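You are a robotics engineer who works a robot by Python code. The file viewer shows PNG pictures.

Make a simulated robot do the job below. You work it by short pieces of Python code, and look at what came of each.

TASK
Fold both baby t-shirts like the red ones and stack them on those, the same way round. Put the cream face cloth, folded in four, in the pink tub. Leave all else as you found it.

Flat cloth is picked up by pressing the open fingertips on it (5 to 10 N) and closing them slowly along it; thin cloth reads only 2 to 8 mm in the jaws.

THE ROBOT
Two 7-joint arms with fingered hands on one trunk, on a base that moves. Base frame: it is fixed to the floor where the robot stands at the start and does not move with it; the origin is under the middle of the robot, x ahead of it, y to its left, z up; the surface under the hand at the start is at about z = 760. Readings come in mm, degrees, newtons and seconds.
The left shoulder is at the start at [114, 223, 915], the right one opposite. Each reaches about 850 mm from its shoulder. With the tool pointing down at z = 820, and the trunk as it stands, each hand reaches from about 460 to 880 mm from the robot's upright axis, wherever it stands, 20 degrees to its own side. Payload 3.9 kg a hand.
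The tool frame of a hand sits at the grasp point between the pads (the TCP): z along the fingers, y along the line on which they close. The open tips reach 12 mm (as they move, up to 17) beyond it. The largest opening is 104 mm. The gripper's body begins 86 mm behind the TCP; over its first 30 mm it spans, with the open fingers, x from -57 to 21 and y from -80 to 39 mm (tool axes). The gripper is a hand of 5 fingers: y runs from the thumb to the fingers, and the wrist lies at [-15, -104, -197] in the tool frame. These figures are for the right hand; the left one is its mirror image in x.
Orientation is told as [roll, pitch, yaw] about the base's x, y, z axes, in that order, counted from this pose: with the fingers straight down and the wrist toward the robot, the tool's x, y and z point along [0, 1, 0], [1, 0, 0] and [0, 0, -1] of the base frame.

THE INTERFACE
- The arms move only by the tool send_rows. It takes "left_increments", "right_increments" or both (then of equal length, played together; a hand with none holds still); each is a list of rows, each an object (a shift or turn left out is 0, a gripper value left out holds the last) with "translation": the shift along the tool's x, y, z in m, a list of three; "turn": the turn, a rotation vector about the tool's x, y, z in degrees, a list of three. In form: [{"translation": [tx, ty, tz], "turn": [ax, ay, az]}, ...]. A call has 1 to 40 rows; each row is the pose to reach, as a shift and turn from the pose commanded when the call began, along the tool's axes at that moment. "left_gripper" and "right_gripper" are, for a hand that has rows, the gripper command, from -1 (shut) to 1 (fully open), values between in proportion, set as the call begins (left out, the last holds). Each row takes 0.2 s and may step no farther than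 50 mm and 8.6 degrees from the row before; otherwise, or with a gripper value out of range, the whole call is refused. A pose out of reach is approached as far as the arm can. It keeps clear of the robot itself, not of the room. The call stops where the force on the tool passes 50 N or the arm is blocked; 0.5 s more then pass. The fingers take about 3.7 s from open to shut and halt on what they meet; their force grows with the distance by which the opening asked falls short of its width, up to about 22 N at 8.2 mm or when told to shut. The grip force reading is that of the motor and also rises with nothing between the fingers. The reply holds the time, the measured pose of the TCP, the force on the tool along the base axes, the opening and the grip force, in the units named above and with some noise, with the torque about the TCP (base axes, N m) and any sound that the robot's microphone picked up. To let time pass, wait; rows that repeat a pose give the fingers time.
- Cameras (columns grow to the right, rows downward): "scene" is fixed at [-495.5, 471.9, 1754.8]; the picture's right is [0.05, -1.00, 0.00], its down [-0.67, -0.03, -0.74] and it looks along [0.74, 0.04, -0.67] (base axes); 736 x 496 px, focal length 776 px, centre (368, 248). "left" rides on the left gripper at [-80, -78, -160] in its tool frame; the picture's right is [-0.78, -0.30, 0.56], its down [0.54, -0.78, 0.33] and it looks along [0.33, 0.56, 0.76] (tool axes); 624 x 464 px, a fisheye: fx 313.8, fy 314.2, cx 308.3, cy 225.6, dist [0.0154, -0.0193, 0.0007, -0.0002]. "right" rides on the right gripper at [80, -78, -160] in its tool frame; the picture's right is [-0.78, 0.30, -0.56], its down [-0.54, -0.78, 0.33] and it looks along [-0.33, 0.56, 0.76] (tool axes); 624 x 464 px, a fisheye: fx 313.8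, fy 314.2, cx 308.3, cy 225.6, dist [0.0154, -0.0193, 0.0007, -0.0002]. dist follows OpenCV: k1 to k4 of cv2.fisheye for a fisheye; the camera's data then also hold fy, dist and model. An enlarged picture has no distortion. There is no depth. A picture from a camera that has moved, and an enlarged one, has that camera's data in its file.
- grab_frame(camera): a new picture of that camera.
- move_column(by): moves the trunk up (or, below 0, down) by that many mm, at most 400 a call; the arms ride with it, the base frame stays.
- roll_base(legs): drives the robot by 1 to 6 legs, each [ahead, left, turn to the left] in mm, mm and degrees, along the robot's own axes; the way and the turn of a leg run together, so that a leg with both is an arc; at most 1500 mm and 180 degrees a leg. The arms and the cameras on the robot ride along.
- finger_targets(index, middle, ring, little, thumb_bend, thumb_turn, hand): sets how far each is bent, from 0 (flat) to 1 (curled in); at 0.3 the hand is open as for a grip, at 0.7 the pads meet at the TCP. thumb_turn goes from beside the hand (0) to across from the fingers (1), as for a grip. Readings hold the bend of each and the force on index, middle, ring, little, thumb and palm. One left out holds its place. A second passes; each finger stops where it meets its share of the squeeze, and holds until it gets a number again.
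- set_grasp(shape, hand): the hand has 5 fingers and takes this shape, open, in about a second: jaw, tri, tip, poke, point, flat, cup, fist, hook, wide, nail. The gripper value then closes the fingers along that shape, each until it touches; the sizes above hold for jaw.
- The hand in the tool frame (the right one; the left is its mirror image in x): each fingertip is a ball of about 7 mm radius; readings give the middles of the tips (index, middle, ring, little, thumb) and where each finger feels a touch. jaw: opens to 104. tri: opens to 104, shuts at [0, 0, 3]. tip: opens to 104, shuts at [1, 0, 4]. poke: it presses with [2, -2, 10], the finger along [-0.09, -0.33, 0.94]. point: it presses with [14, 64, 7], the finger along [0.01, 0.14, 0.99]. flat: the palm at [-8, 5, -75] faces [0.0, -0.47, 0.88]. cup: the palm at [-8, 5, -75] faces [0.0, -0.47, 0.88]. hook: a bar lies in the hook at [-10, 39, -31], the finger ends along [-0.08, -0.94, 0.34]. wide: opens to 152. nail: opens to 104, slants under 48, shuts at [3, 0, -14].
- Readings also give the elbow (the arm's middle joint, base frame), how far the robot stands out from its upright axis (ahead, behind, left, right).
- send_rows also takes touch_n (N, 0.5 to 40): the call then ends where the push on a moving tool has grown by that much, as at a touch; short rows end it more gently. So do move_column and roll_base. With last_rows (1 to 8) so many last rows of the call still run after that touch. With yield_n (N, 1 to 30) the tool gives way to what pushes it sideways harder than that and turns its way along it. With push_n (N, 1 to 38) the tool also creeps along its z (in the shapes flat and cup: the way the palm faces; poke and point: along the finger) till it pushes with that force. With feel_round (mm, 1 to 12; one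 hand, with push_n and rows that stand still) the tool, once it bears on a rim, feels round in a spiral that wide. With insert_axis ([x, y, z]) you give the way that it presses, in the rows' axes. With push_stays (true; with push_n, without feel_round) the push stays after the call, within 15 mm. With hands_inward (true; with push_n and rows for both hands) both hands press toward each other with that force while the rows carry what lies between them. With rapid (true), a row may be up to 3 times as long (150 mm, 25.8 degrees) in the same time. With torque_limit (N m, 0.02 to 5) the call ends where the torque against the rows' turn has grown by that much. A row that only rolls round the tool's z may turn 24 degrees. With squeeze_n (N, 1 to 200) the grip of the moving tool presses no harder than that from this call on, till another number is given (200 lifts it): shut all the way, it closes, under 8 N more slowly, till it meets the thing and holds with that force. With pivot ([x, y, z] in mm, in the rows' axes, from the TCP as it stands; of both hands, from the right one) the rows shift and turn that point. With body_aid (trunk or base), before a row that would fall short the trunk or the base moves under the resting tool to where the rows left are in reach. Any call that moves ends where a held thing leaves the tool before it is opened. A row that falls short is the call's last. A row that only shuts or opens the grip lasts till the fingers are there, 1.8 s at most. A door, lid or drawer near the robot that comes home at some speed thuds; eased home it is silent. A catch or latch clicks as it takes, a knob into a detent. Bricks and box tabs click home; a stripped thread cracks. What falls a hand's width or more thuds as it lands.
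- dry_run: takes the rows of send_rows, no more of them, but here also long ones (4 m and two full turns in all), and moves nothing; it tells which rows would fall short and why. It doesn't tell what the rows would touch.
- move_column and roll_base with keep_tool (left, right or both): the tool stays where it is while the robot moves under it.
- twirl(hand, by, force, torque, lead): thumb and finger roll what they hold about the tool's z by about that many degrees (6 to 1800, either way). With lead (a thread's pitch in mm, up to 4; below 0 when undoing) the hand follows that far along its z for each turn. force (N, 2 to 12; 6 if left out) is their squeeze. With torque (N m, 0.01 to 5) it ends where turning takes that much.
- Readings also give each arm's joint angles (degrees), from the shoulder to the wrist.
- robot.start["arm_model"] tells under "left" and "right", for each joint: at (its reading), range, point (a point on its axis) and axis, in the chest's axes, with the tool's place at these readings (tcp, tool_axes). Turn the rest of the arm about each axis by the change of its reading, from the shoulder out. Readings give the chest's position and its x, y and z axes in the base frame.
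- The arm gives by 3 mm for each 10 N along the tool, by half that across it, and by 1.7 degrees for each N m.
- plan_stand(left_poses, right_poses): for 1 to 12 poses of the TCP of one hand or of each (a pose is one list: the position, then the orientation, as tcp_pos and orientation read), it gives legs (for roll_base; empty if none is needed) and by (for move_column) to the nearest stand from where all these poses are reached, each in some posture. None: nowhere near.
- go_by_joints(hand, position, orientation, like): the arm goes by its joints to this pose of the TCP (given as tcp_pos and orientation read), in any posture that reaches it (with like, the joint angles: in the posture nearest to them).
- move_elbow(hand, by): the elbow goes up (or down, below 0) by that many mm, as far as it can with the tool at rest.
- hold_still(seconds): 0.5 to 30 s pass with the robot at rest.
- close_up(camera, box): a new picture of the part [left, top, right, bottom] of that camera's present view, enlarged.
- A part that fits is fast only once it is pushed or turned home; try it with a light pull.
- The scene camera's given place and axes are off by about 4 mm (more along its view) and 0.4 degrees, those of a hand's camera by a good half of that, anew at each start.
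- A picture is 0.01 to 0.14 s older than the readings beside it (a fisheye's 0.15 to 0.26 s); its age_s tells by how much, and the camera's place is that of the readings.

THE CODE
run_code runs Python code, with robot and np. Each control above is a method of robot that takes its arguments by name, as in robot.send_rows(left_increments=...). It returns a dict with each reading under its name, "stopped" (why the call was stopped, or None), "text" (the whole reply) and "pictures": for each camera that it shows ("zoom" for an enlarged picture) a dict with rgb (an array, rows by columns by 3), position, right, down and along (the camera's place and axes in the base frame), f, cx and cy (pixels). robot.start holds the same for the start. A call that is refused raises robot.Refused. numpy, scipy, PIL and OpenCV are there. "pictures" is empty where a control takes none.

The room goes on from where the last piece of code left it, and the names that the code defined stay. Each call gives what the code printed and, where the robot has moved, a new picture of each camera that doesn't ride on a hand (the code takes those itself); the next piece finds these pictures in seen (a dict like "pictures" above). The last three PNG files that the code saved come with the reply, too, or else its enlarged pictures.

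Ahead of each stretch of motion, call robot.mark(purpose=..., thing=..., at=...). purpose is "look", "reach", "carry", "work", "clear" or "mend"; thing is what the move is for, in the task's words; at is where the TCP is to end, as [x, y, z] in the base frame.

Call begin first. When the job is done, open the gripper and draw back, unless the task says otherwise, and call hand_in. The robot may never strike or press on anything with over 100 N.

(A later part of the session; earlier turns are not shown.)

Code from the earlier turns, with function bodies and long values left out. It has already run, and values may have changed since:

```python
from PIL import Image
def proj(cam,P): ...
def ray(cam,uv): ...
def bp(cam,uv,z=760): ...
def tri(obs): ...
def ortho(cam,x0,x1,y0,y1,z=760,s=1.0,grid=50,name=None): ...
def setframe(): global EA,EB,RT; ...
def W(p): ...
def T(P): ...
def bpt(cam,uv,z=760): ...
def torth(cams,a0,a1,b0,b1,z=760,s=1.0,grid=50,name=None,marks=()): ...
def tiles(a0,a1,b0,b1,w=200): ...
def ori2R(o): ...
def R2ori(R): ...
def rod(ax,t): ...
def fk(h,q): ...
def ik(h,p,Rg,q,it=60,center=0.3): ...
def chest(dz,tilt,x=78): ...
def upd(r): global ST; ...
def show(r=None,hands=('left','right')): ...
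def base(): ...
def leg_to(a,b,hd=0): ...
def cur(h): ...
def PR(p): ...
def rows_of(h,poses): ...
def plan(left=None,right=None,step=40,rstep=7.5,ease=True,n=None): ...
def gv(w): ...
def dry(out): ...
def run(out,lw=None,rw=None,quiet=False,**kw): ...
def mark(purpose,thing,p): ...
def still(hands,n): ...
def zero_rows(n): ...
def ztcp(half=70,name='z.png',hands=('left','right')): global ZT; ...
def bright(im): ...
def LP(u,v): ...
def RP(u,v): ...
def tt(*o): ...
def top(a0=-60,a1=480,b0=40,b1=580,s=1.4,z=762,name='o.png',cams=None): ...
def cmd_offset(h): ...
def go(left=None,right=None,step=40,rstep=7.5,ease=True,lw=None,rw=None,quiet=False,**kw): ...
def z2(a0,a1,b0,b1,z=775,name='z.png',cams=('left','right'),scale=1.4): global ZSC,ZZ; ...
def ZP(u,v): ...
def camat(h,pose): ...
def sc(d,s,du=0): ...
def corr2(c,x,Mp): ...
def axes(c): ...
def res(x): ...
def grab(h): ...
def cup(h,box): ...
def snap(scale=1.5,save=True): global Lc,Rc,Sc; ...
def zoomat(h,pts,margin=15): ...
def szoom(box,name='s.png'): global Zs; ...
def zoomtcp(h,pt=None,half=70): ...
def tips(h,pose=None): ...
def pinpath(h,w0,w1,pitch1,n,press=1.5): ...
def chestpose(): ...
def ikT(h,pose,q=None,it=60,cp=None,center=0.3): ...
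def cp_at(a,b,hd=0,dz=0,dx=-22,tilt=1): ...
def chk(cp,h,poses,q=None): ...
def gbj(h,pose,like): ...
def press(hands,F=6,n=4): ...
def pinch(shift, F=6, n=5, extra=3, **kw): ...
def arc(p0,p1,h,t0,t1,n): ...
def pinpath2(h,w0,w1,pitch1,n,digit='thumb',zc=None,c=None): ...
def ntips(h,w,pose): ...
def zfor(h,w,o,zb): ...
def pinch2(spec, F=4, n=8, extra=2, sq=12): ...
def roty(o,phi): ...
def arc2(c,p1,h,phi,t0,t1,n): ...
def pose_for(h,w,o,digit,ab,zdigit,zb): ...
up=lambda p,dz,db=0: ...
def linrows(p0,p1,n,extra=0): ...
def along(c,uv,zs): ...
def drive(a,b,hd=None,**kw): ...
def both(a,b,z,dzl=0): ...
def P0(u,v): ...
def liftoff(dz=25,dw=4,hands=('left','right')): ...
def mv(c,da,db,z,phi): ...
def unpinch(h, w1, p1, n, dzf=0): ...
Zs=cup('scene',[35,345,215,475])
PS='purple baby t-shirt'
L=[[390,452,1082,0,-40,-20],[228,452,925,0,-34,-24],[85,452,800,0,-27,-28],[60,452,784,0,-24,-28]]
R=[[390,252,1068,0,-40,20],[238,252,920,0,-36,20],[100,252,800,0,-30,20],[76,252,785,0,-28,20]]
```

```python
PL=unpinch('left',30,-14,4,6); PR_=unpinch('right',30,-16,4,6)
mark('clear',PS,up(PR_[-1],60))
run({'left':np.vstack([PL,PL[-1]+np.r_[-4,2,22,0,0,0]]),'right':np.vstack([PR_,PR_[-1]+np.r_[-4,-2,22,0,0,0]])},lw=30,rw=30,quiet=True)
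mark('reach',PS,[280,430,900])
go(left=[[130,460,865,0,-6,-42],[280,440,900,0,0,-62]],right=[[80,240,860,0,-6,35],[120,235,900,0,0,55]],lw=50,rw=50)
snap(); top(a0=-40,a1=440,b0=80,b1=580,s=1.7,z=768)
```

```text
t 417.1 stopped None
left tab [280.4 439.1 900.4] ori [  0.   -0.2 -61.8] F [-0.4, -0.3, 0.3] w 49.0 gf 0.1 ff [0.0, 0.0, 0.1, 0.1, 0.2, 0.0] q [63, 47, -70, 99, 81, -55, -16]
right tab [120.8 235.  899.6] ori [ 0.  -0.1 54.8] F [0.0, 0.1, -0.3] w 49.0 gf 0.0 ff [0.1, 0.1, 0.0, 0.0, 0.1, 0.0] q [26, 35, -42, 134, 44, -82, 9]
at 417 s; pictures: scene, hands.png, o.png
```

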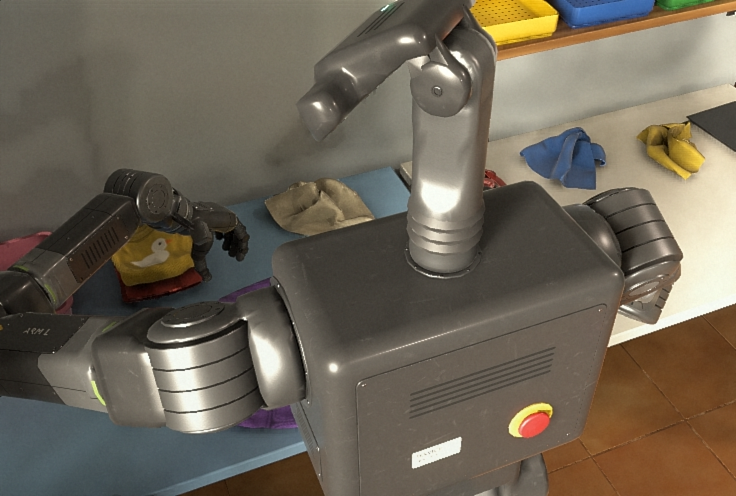

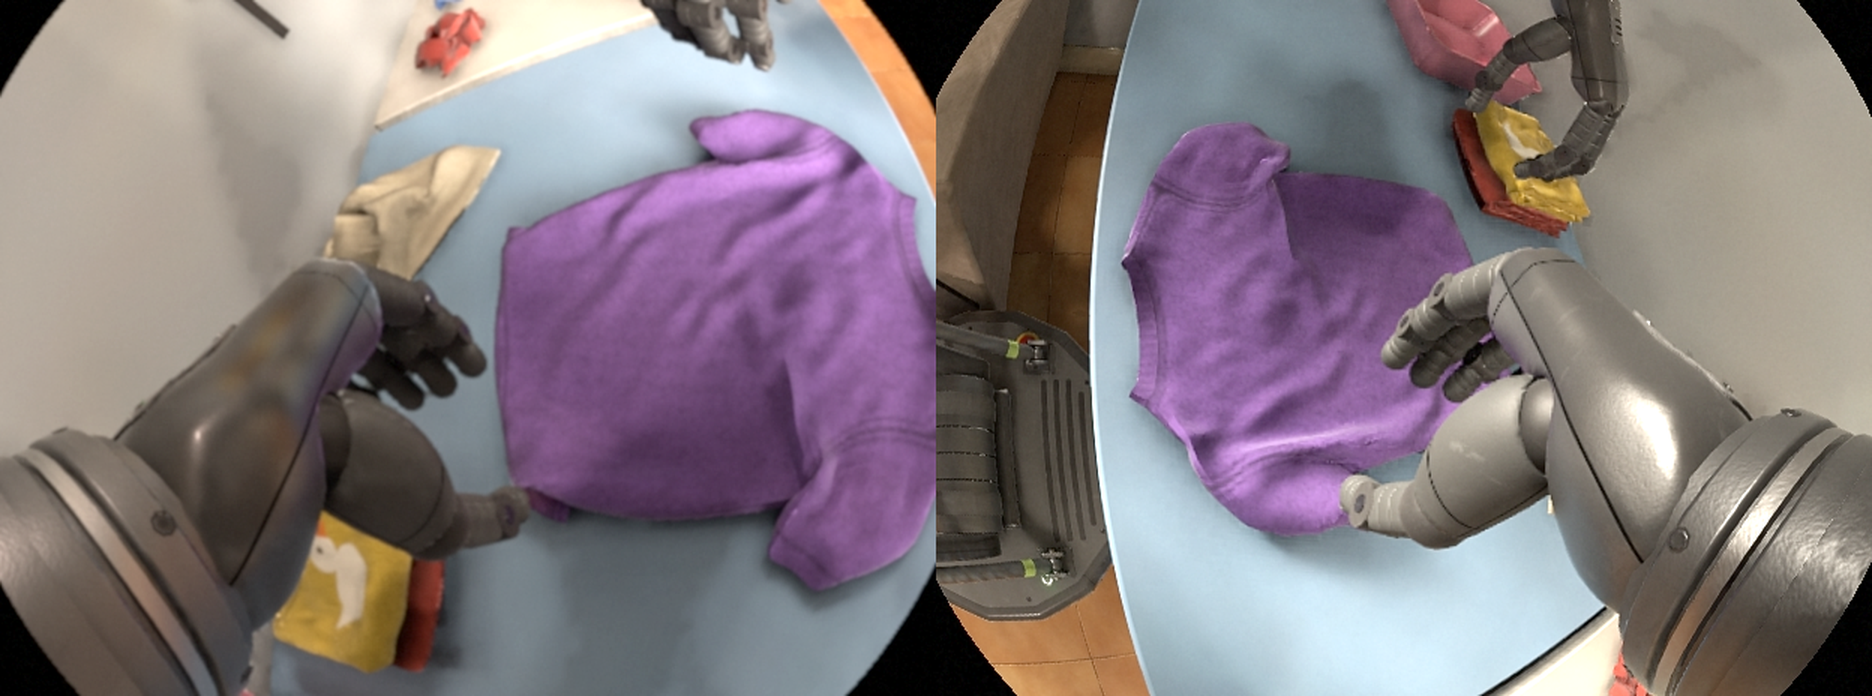

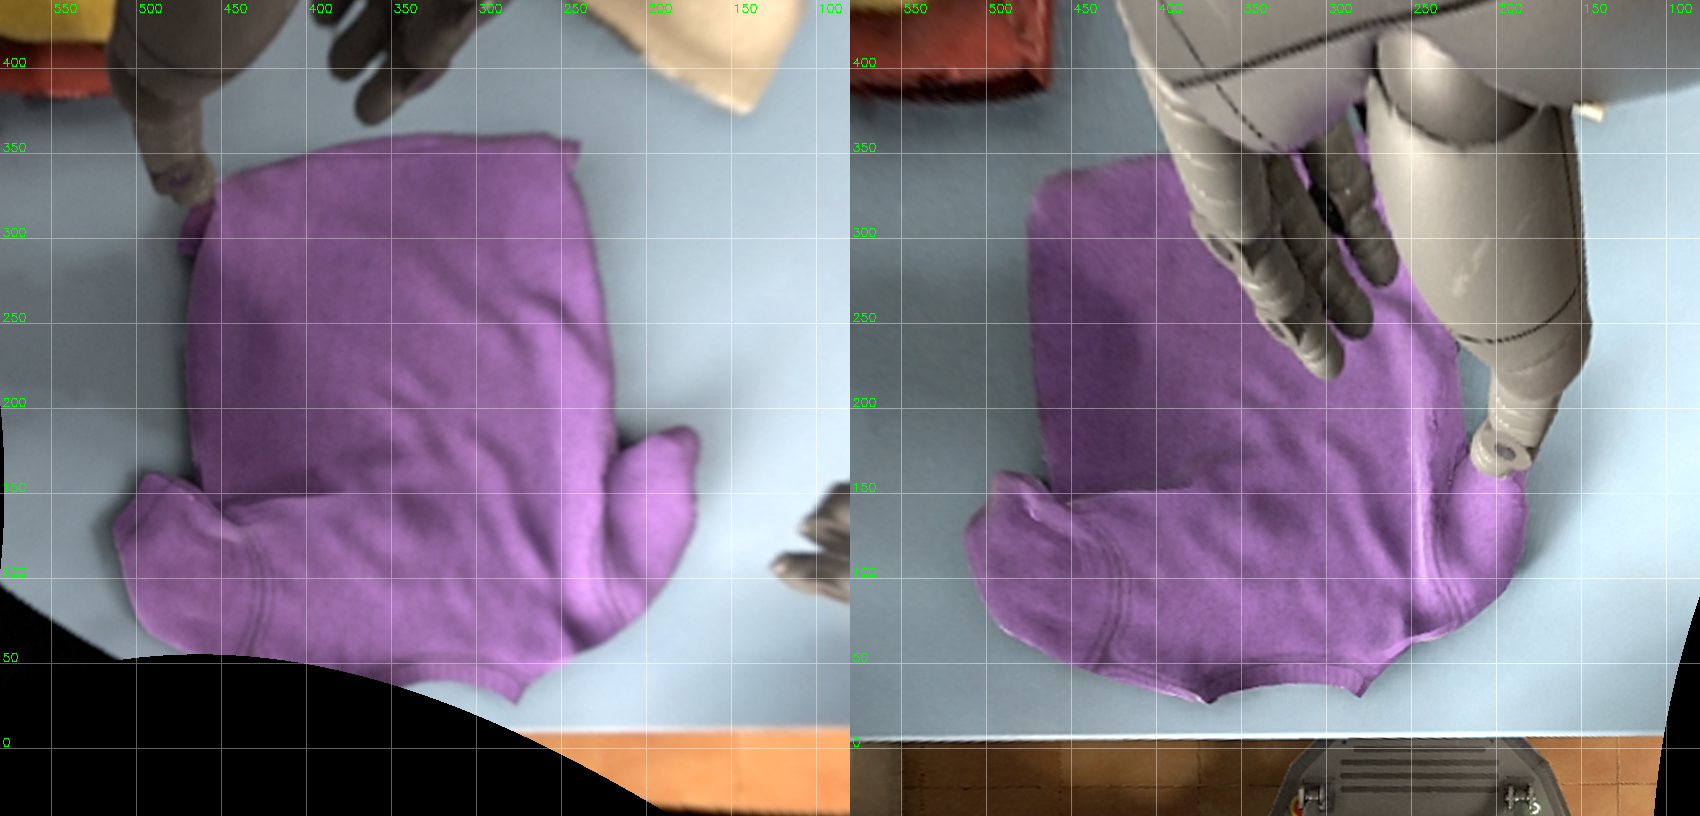

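```python
z2(240,380,200,500,z=770,cams=('left',),scale=2)
Zs=cup('scene',[190,250,310,340]); Image.fromarray(bright(Zs['rgb'])).save('s.png')
```

```text
at 417 s; pictures: z.png, s.png
```

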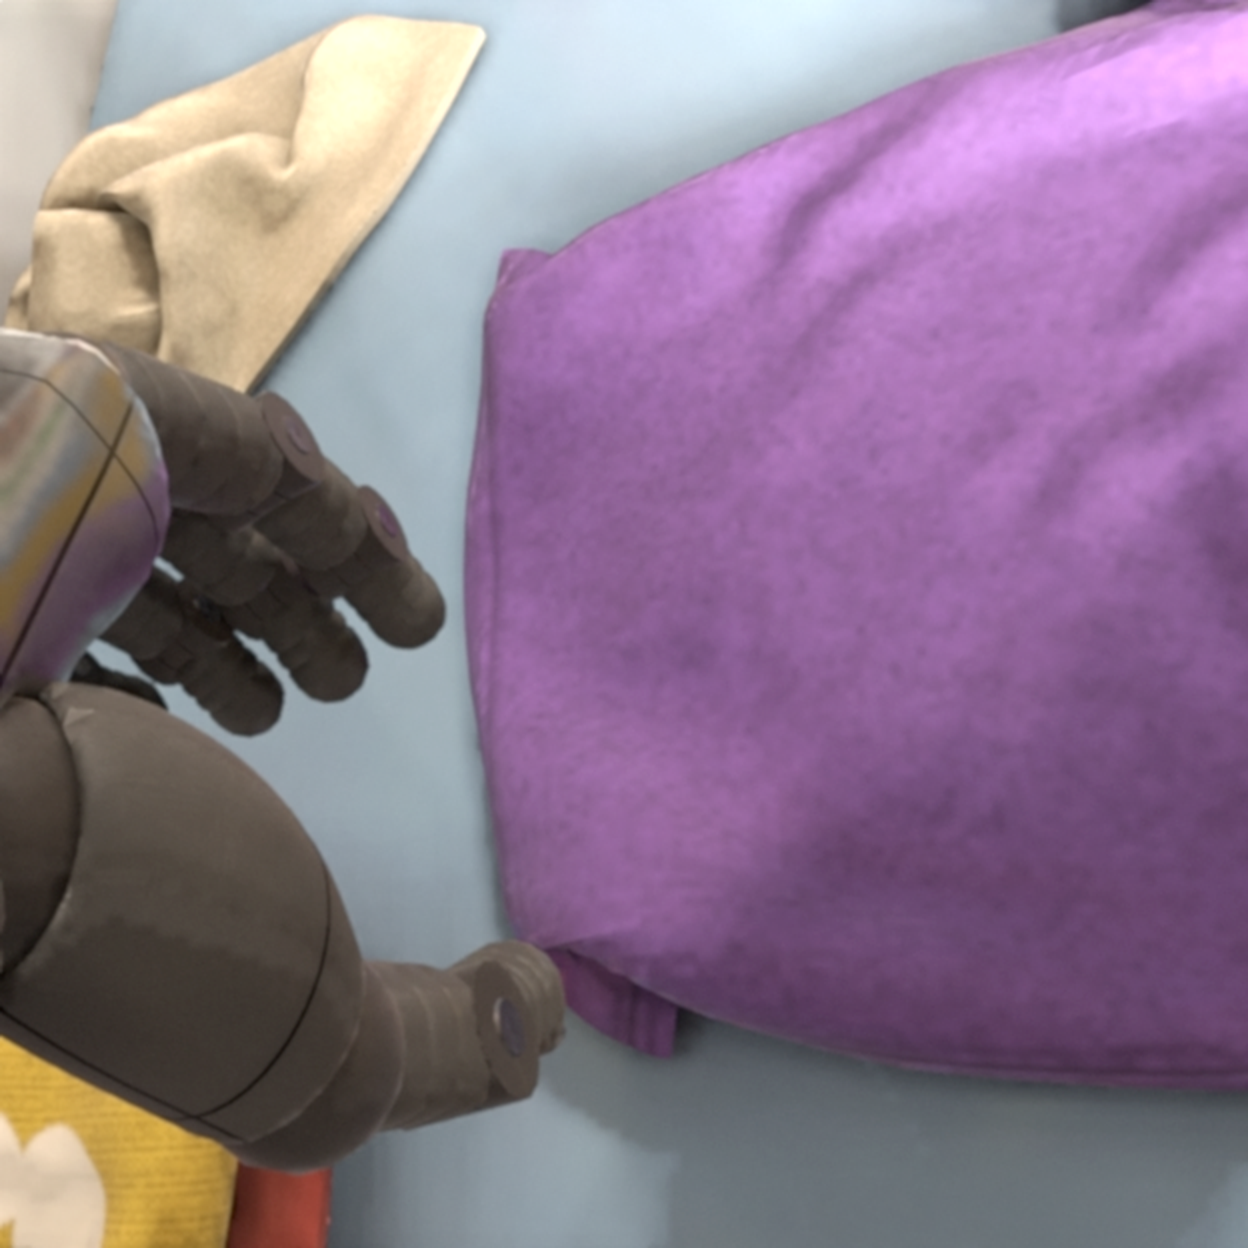

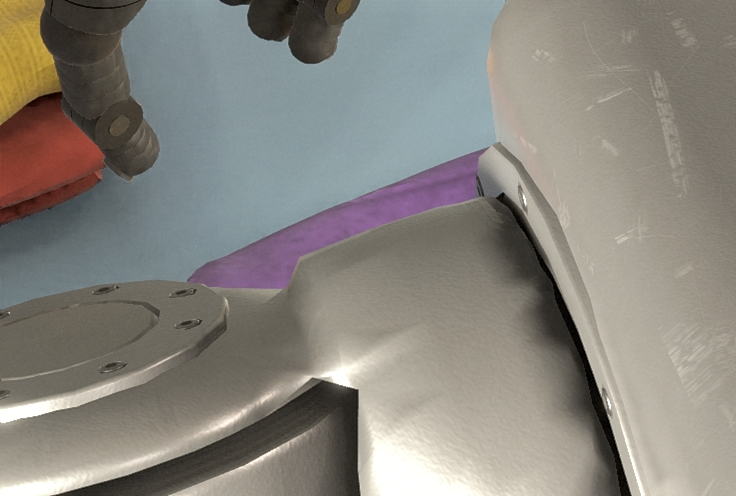

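```python
pl=np.array([108,470,780,0,0,-12.]); pr=np.array([124,202,780,0,0,5.])
mark('work',PS,pr)
go(left=[[170,465,850,0,0,-30],pl],right=[[122,210,850,0,0,22],pr],lw=50,rw=50)
pl2=pl.copy(); pl2[2]=773; pr2=pr.copy(); pr2[2]=773
L=np.vstack([pl2,pl2,pl2,linrows(pl2,pl2+np.r_[-4,18,0,0,0,6],6)]); R=np.vstack([pr2,pr2,pr2,linrows(pr2,pr2+np.r_[-12,-30,0,0,0,-18],6)])
run({'left':L,'right':R},push_n=4)
snap(); top(a0=-40,a1=440,b0=80,b1=580,s=1.7,z=768)
```

```text
t 420.0 stopped None
left tab [107.8 470.6 780.3] ori [ -0.1  -0.1 -12.3] F [-0.3, -0.3, 0.3] w 49.0 gf 0.2 ff [0.0, 0.1, 0.2, 0.1, 0.0, 0.0] q [26, 57, -73, 131, 5, -66, 70]
right tab [124.  202.4 781. ] ori [0.1 0.1 5.4] F [0.0, 0.0, 0.0] w 49.0 gf 0.1 ff [0.0, 0.0, 0.1, 0.1, 0.0, 0.0] q [4, 27, -45, 126, -5, -81, 46]
t 422.3 stopped None
left tab [104.2 487.7 773. ] ori [ 0.4 -0.1 -5.8] F [0.9, -1.9, 2.5] w 50.4 gf 0.0 ff [0.0, 0.1, 0.1, 0.1, 0.1, 0.1] q [23, 57, -72, 131, 2, -69, 75]
right tab [112.2 173.4 774.8] ori [  0.3  -0.4 -12.8] F [-0.6, 2.3, 3.6] w 49.7 gf 0.0 ff [0.1, 0.1, 0.1, 0.1, 0.0, 0.0] q [-3, 23, -41, 126, -17, -88, 57]
at 422 s; pictures: scene, hands.png, o.png
```

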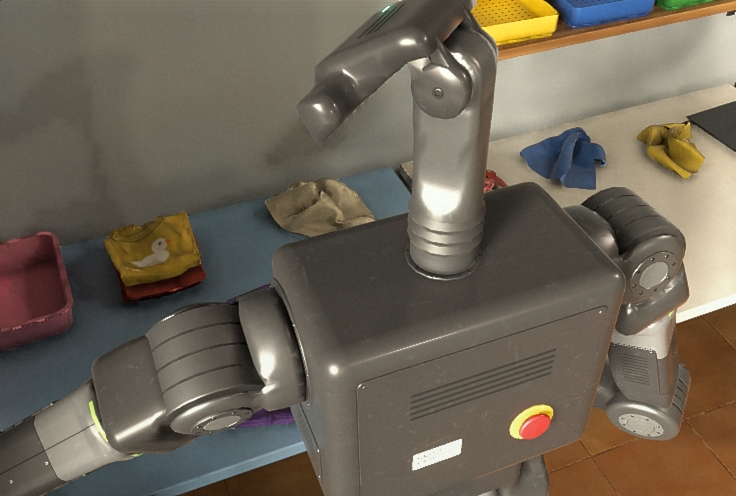

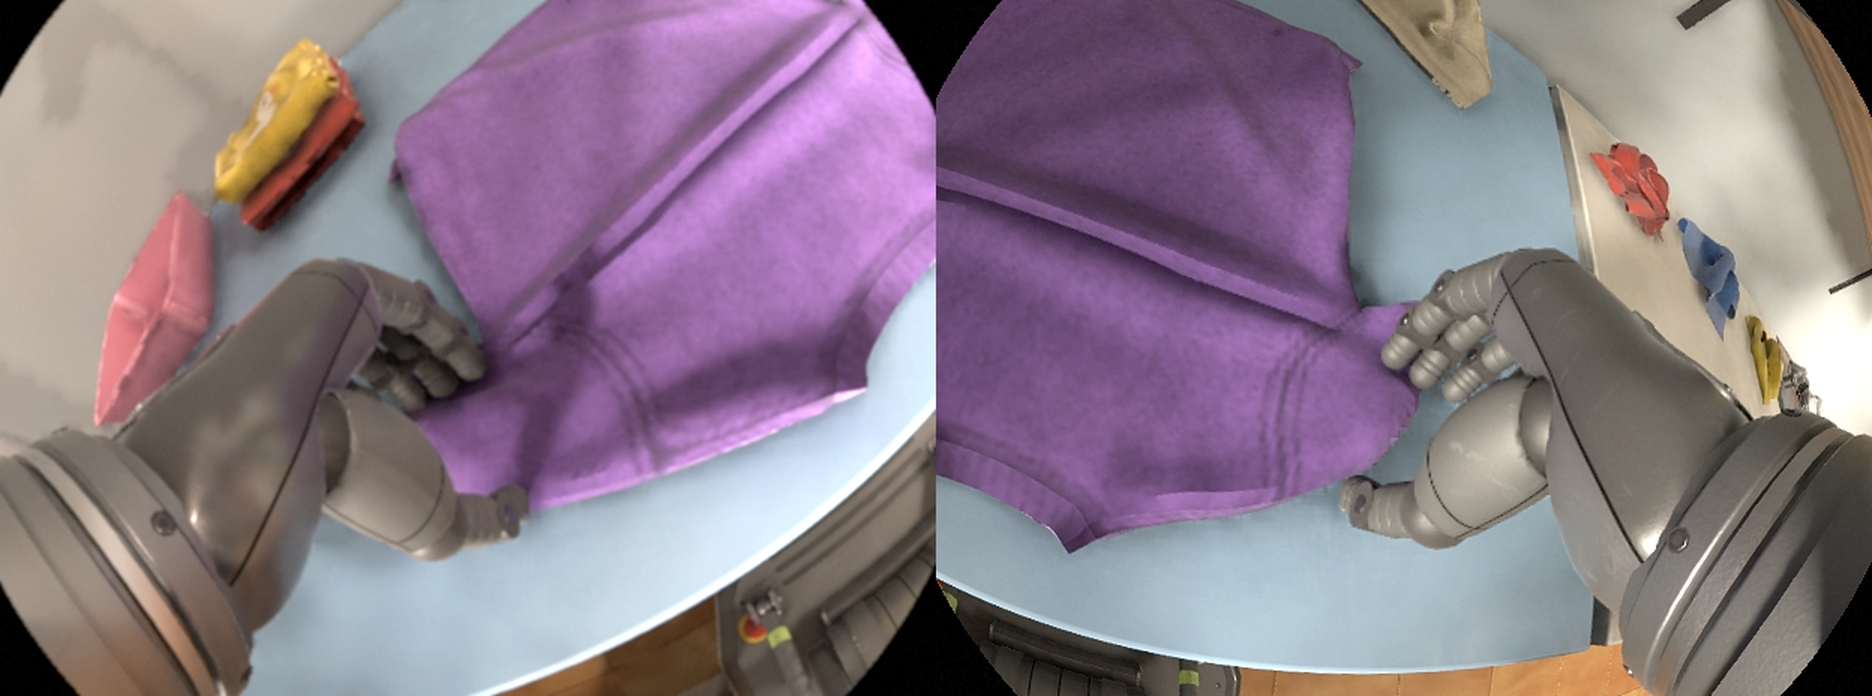

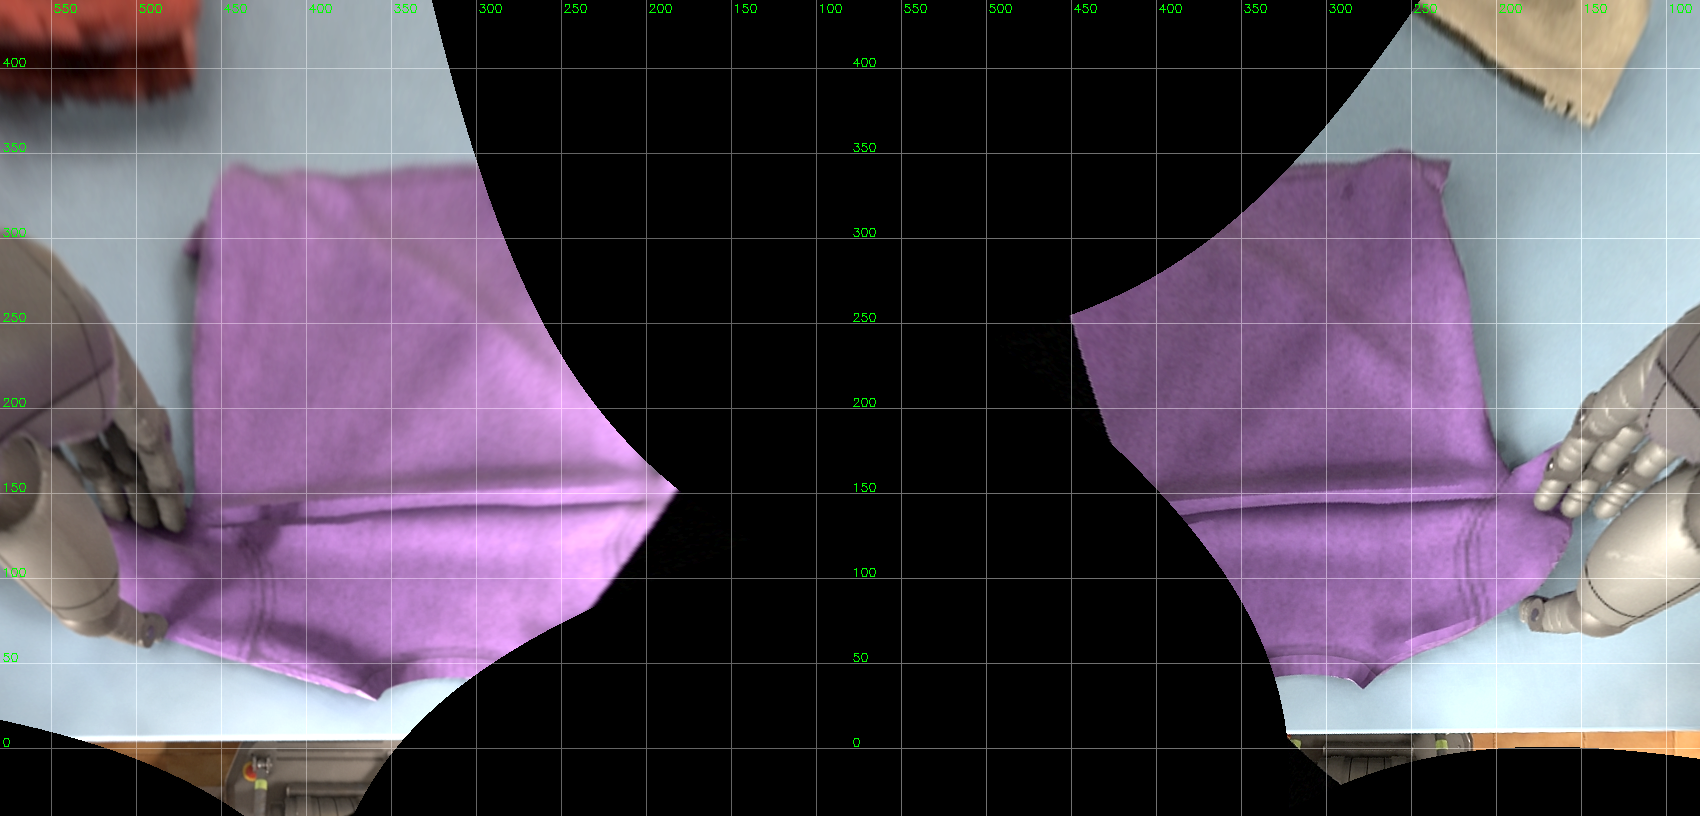

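```python
cl=cur('left'); cr=cur('right')
run({'left':linrows(cl,cl+np.r_[0,-5,26,0,0,0],2),'right':linrows(cr,cr+np.r_[0,6,26,0,0,0],2)},lw=54,rw=54,quiet=True)
mark('reach',PS,[270,460,778])
go(left=[[190,480,865,0,0,-45],[275,465,850,0,0,-88]],right=[[115,280,870,0,0,35],[110,440,880,0,0,70]],lw=46,rw=46)
snap(); top(a0=-40,a1=440,b0=80,b1=580,s=1.7,z=768)
```

```text
t 427.5 stopped None
left tab [275.2 464.2 849.6] ori [ -0.2  -0.2 -88. ] F [-0.4, -0.3, 0.3] w 46.8 gf 0.1 ff [0.1, 0.0, 0.1, 0.0, 0.0, 0.0] q [61, 44, -71, 83, 101, -63, -60]
right tab [111.6 440.7 878.9] ori [-0.   0.2 69.7] F [0.0, -0.1, 0.0] w 45.4 gf 0.1 ff [0.1, 0.1, 0.0, 0.0, 0.0, 0.0] q [34, 2, -59, 109, 32, -84, 3]
at 428 s; pictures: scene, hands.png, o.png
```

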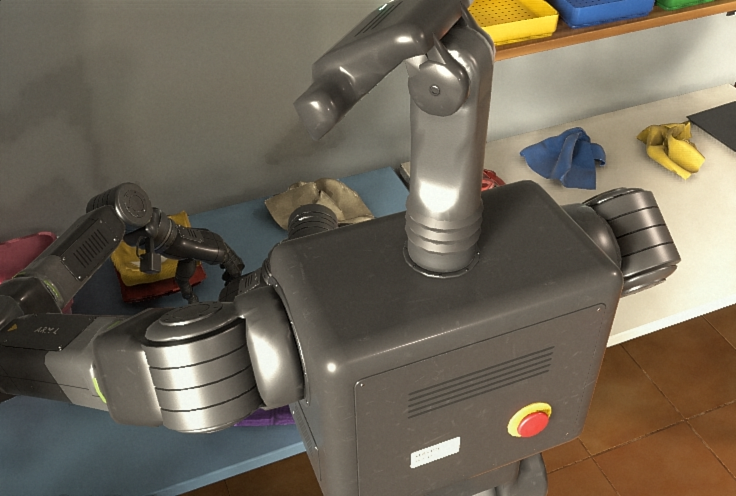

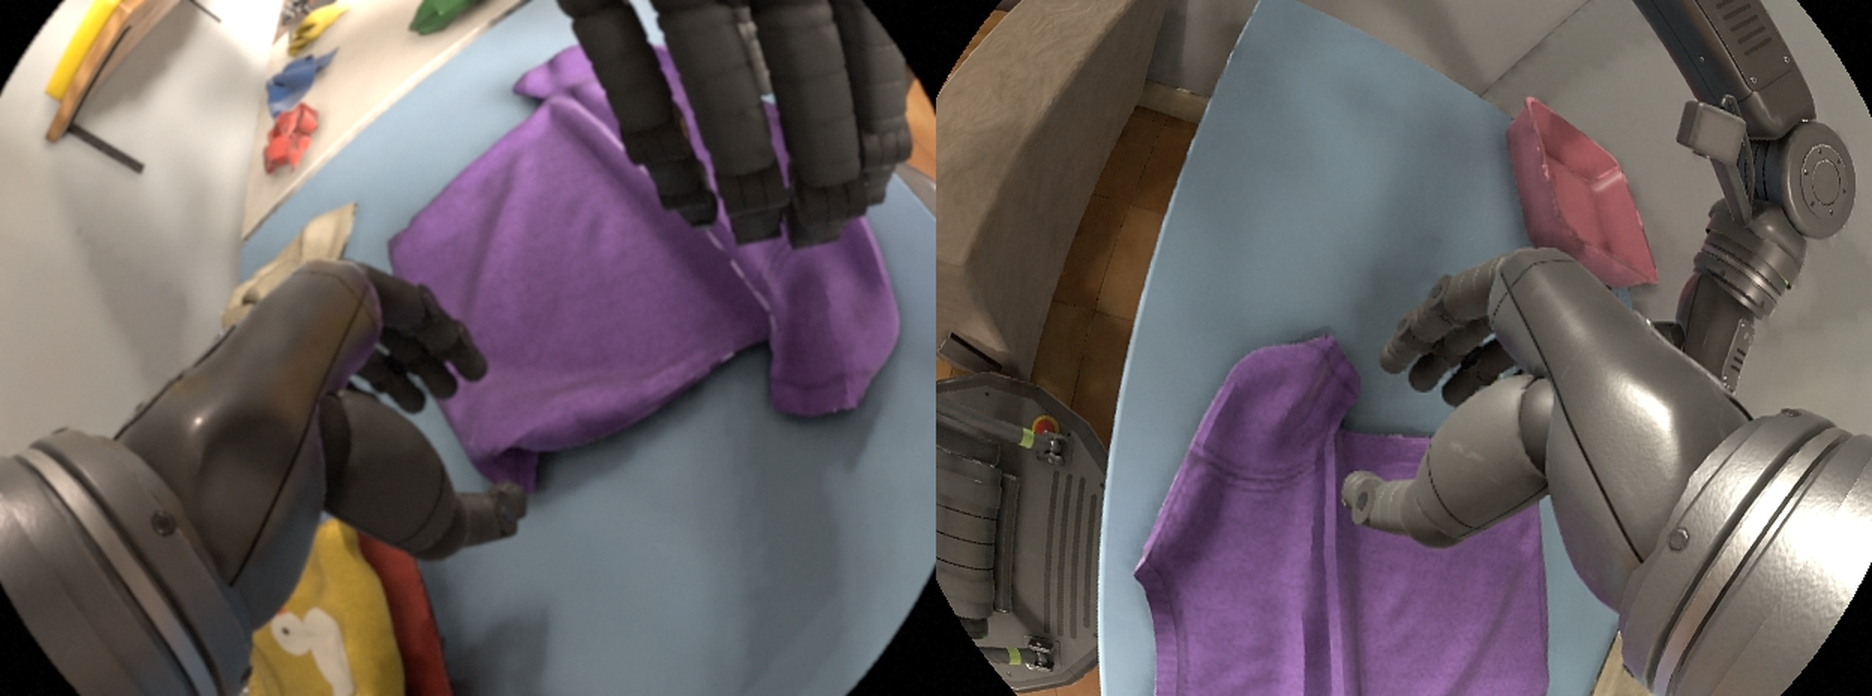

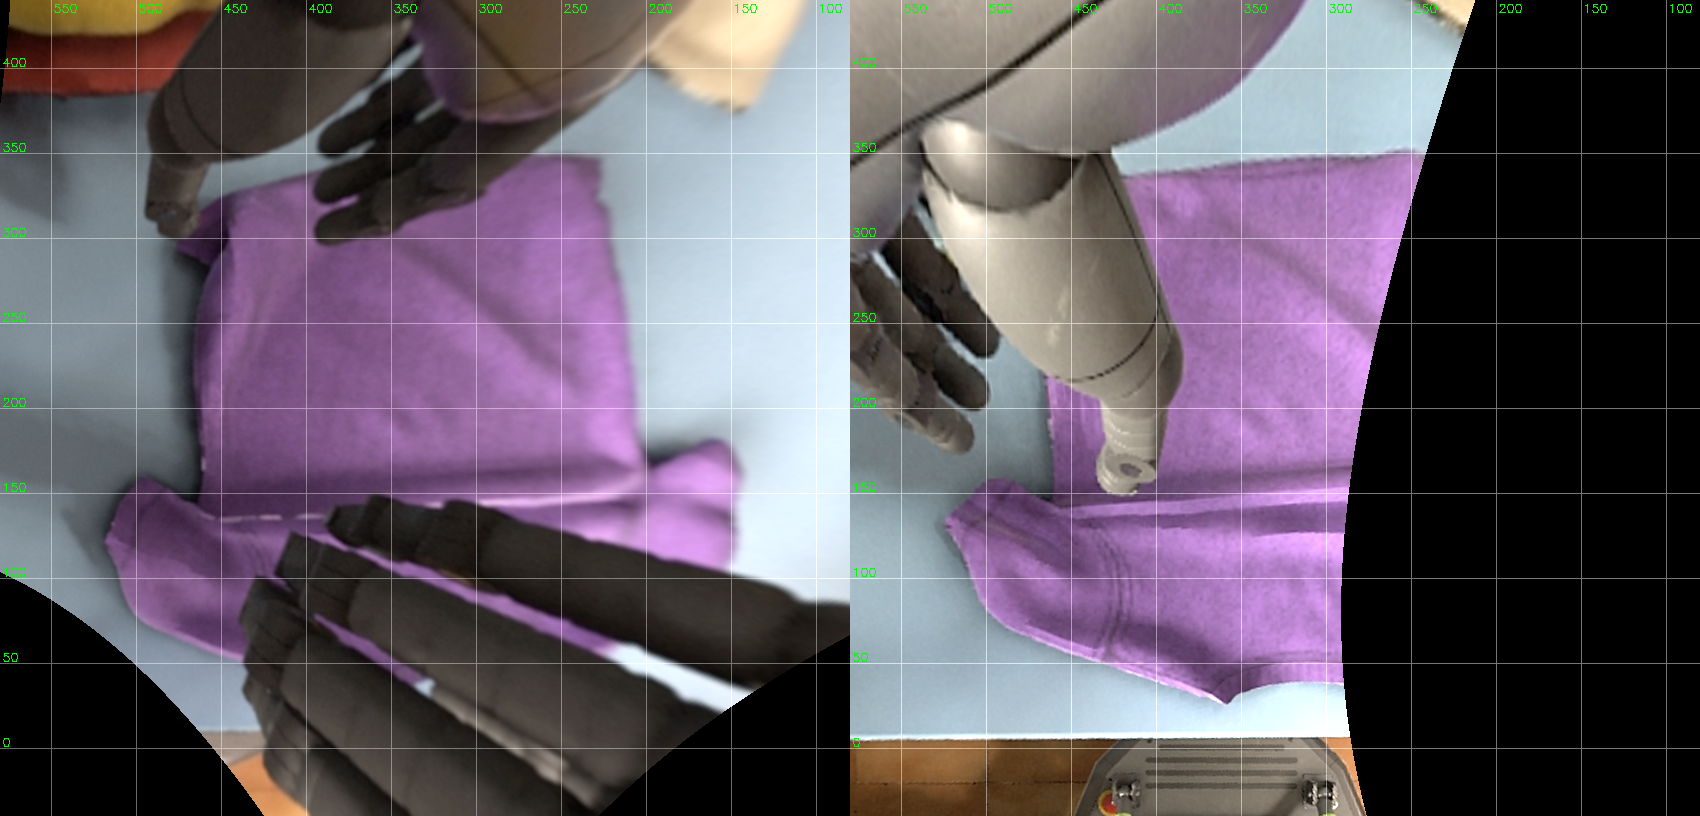

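```python
import inspect
print(cur('left'),cur('right'),base())
snap()
top(0,400,100,560,2,766)
```

```text
[ 2.75202731e+02  4.64168091e+02  8.49600000e+02 -2.00000000e-01
 -2.00000000e-01 -8.80000000e+01] [ 1.11561781e+02  4.40654489e+02  8.78900000e+02 -6.36110936e-15
  2.00000000e-01  6.97000000e+01] [-1.99093442e+02  3.05507858e+02 -3.00000000e-01]
at 428 s; pictures: hands.png, o.png
```

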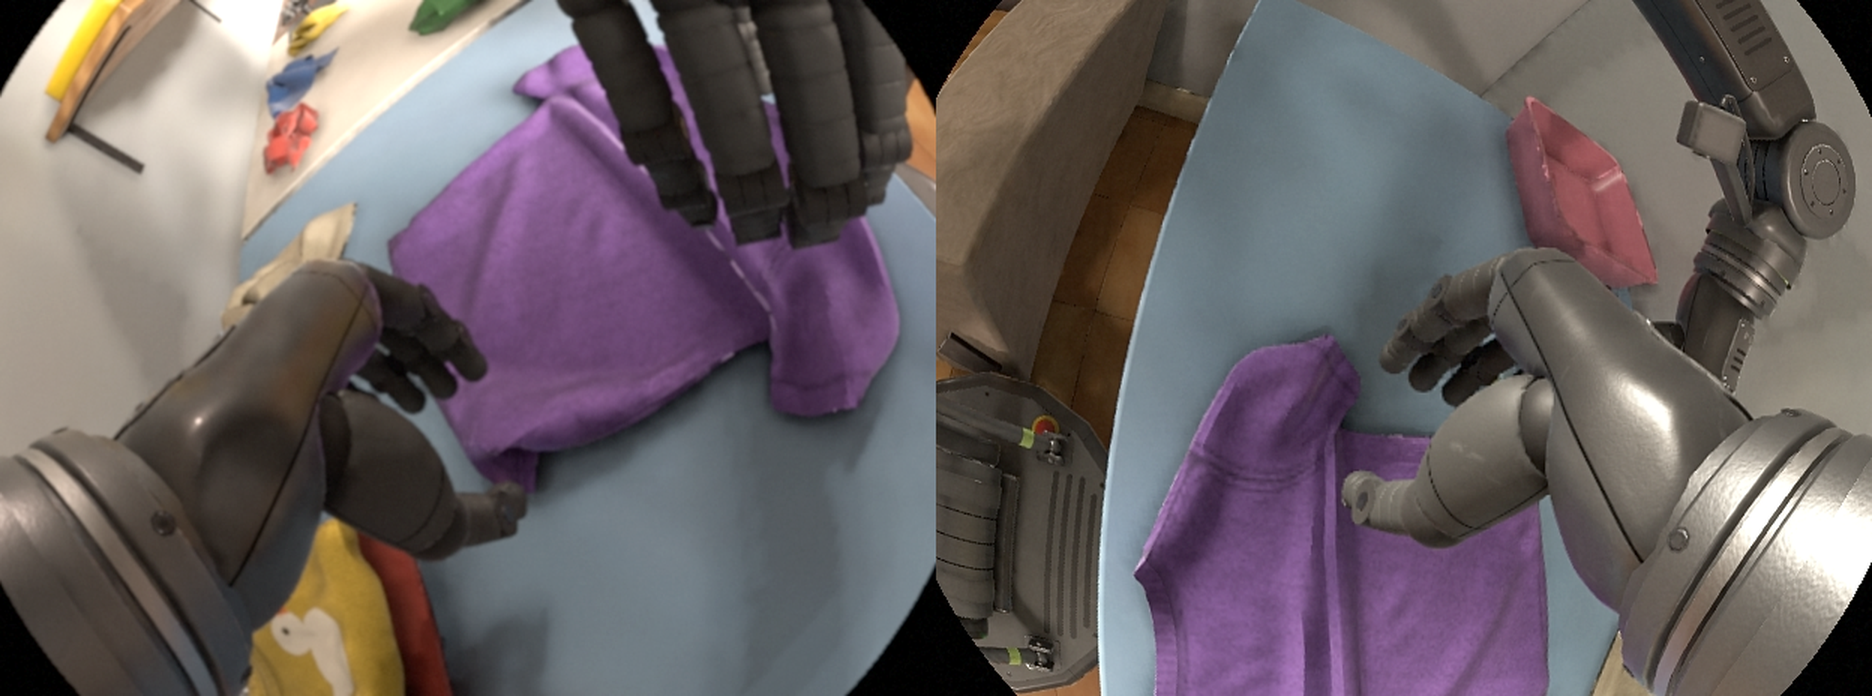

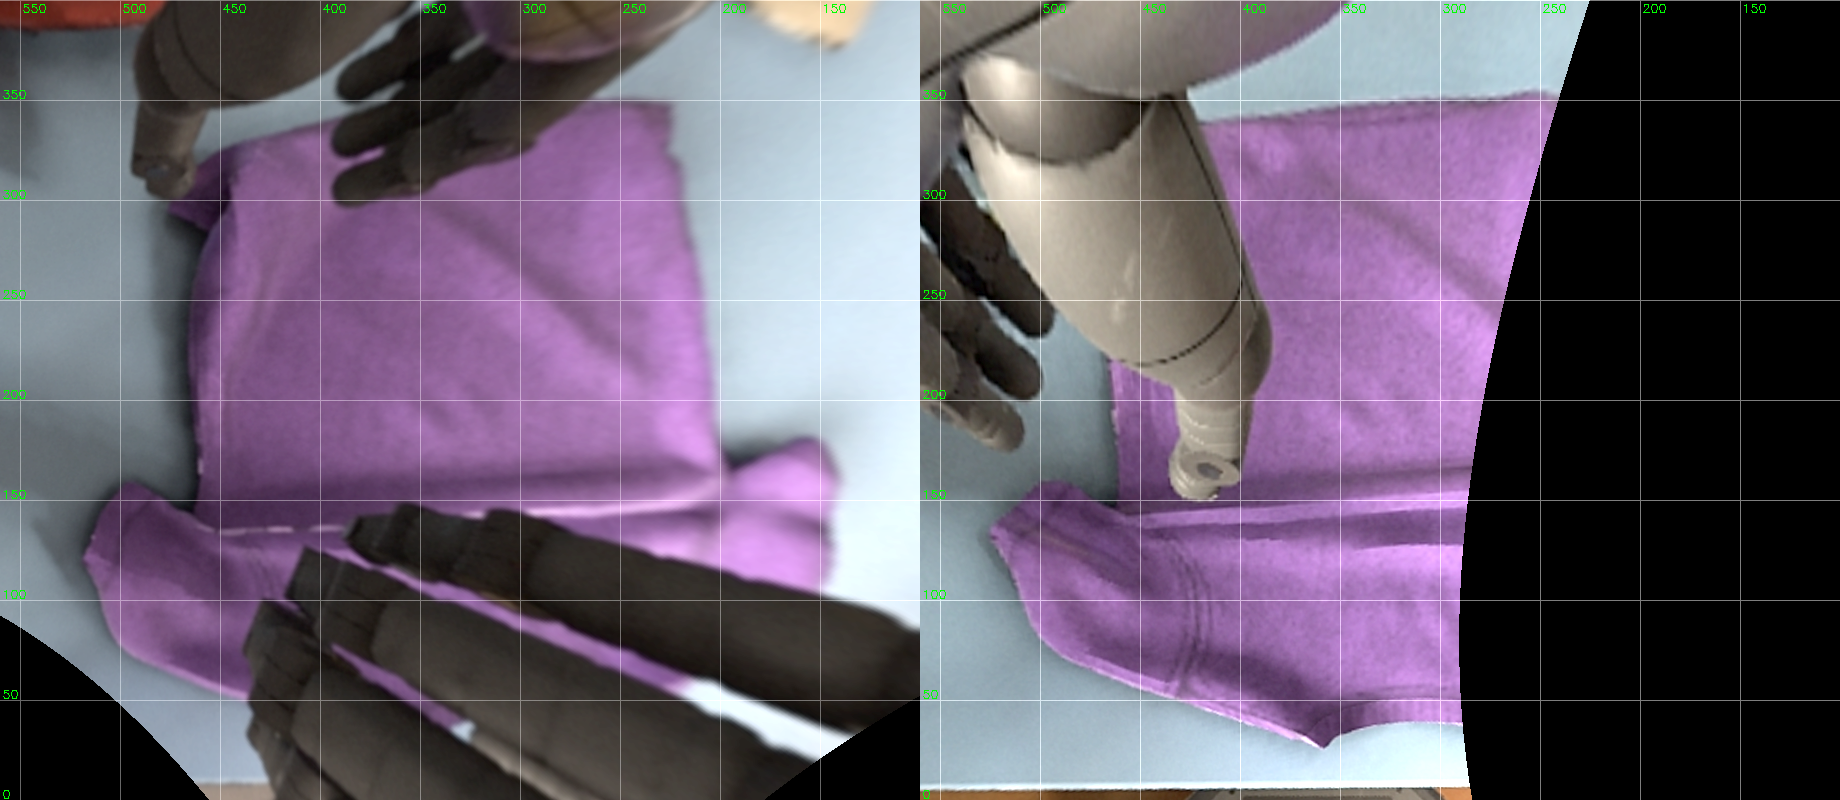

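```python
z2(90,220,330,530,766,name='z.png')
z2(230,360,380,510,766,name='z3.png',cams=('left',))
import dis
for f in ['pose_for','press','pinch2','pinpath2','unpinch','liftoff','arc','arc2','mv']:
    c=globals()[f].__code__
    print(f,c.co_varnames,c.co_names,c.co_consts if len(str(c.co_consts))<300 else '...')
```

```text
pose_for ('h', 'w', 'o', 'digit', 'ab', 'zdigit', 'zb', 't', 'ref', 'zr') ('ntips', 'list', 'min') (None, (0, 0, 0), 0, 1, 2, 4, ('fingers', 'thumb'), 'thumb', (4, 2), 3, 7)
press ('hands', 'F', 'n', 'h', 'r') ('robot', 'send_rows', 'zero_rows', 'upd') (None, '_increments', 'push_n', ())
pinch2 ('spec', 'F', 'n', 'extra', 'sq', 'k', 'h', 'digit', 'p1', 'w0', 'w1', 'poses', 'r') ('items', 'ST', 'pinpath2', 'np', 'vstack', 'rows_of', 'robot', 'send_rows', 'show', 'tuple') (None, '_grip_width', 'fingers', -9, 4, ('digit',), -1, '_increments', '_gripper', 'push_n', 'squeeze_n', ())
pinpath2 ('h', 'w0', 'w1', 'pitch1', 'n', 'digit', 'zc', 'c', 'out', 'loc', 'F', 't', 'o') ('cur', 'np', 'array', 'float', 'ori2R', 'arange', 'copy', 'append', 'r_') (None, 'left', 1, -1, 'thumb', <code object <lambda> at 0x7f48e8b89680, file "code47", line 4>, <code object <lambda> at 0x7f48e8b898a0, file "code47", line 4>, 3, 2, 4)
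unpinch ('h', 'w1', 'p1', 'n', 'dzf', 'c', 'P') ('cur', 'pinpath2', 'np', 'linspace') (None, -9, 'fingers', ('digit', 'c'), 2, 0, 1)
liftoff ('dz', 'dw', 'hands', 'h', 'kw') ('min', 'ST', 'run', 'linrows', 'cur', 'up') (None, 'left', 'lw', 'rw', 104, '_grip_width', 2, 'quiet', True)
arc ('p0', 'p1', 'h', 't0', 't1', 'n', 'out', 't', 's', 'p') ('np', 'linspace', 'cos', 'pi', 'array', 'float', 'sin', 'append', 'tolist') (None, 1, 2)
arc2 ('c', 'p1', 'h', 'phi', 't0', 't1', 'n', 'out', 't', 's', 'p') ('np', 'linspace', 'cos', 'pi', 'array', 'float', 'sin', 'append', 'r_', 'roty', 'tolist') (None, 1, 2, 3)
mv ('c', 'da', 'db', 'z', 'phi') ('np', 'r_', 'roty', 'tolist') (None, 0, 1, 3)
at 428 s; pictures: z.png, z3.png
```

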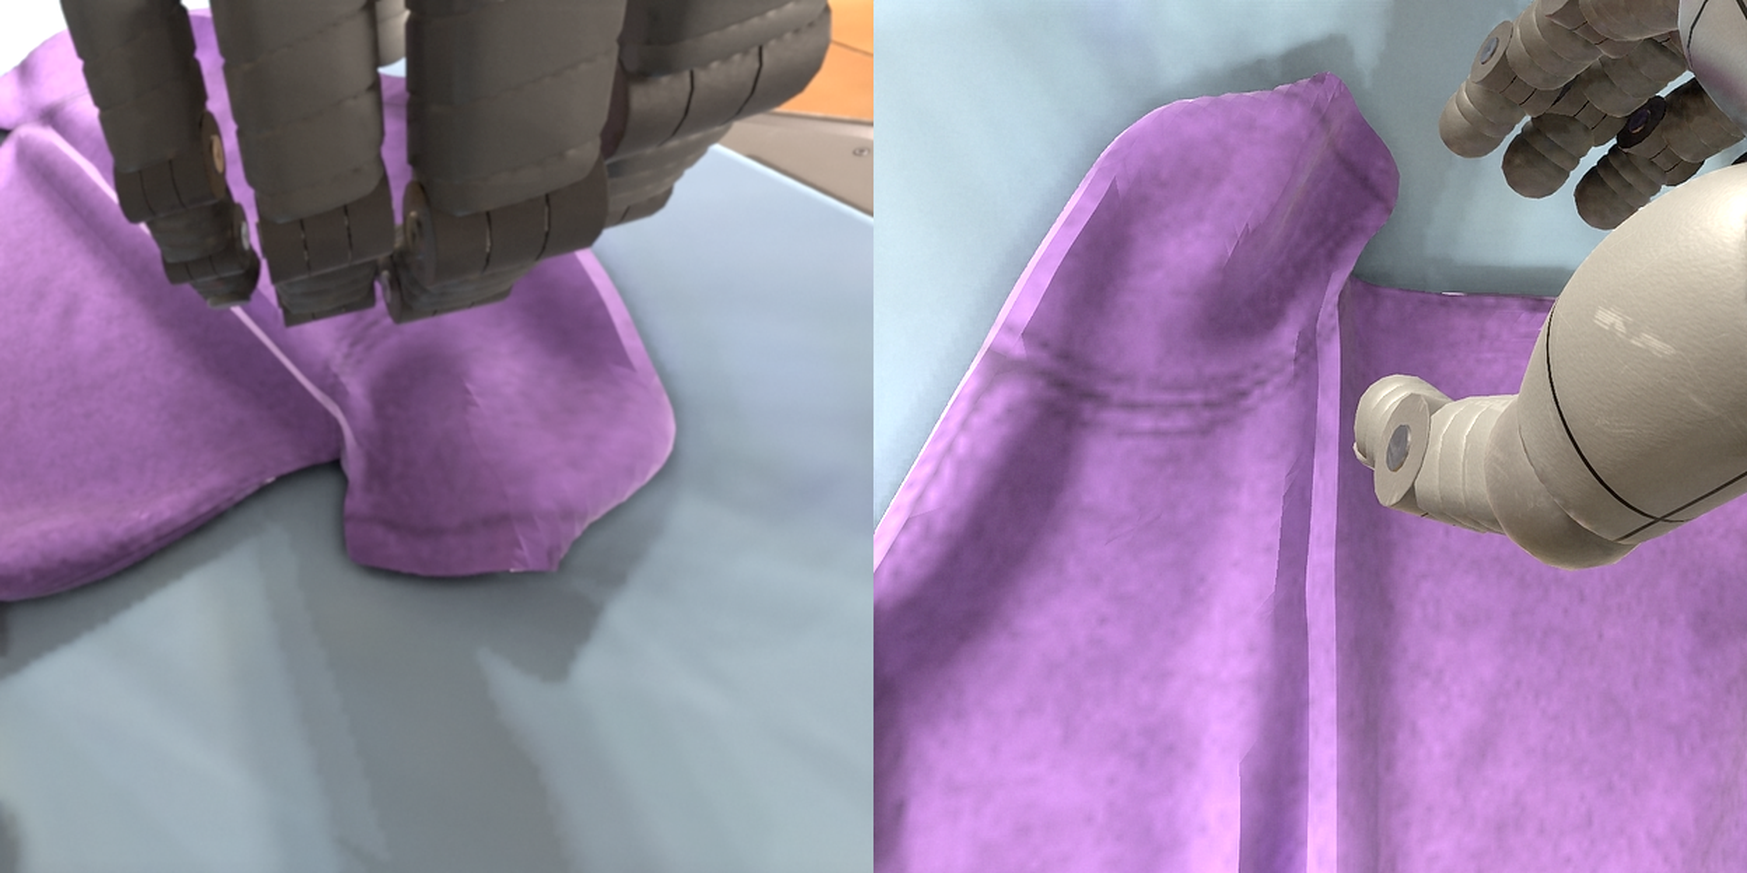

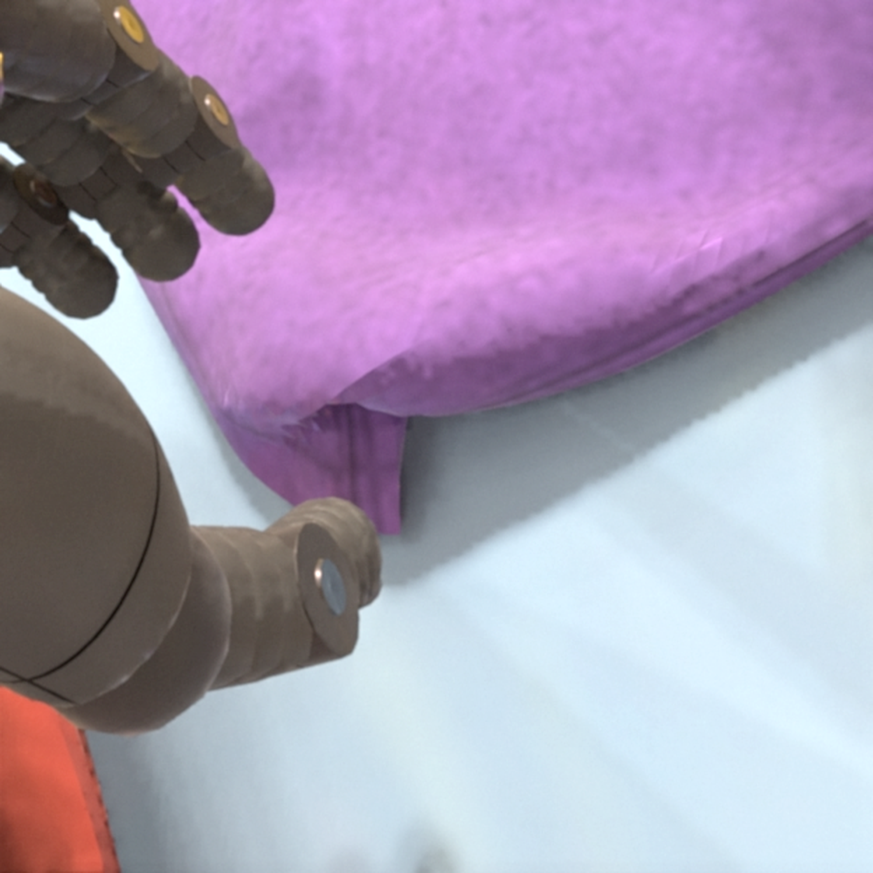

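```python
pl=pose_for('left',46,[0,-4,-90],'fingers',(266,428),'thumb',768)
pr=pose_for('right',46,[0,4,84],'thumb',(106,472),'fingers',768)
print(np.round(pl,1),np.round(pr,1))
print(np.round(ntips('left',46,pl)));print(np.round(ntips('right',46,pr)))
P=plan(left=[up(pl,35),pl],right=[up(pr,50),pr])
print(dry(P))
```

```text
[263.5 458.2 780.1   0.   -4.  -90. ] [109.2 502.5 781.1   0.    4.   84. ]
[[258. 428. 778.]
 [274. 428. 778.]
 [291. 427. 782.]
 [306. 427. 794.]
 [264. 488. 775.]]
[[106. 533. 775.]
 [123. 531. 775.]
 [140. 530. 779.]
 [155. 531. 791.]
 [106. 472. 780.]]
every row is in reach
left fingertips at the last pose, as now bent (base frame): [[394.0, 740.0, 778.0], [409.0, 747.0, 778.0], [424.0, 753.0, 782.0], [439.0, 760.0, 795.0], [374.0, 798.0, 775.0]]
right fingertips at the last pose, as now bent (base frame): [[213.0, 772.0, 776.0], [229.0, 778.0, 775.0], [244.0, 783.0, 779.0], [258.0, 791.0, 791.0], [238.0, 717.0, 781.0]]
at 428 s; pictures: scene
```

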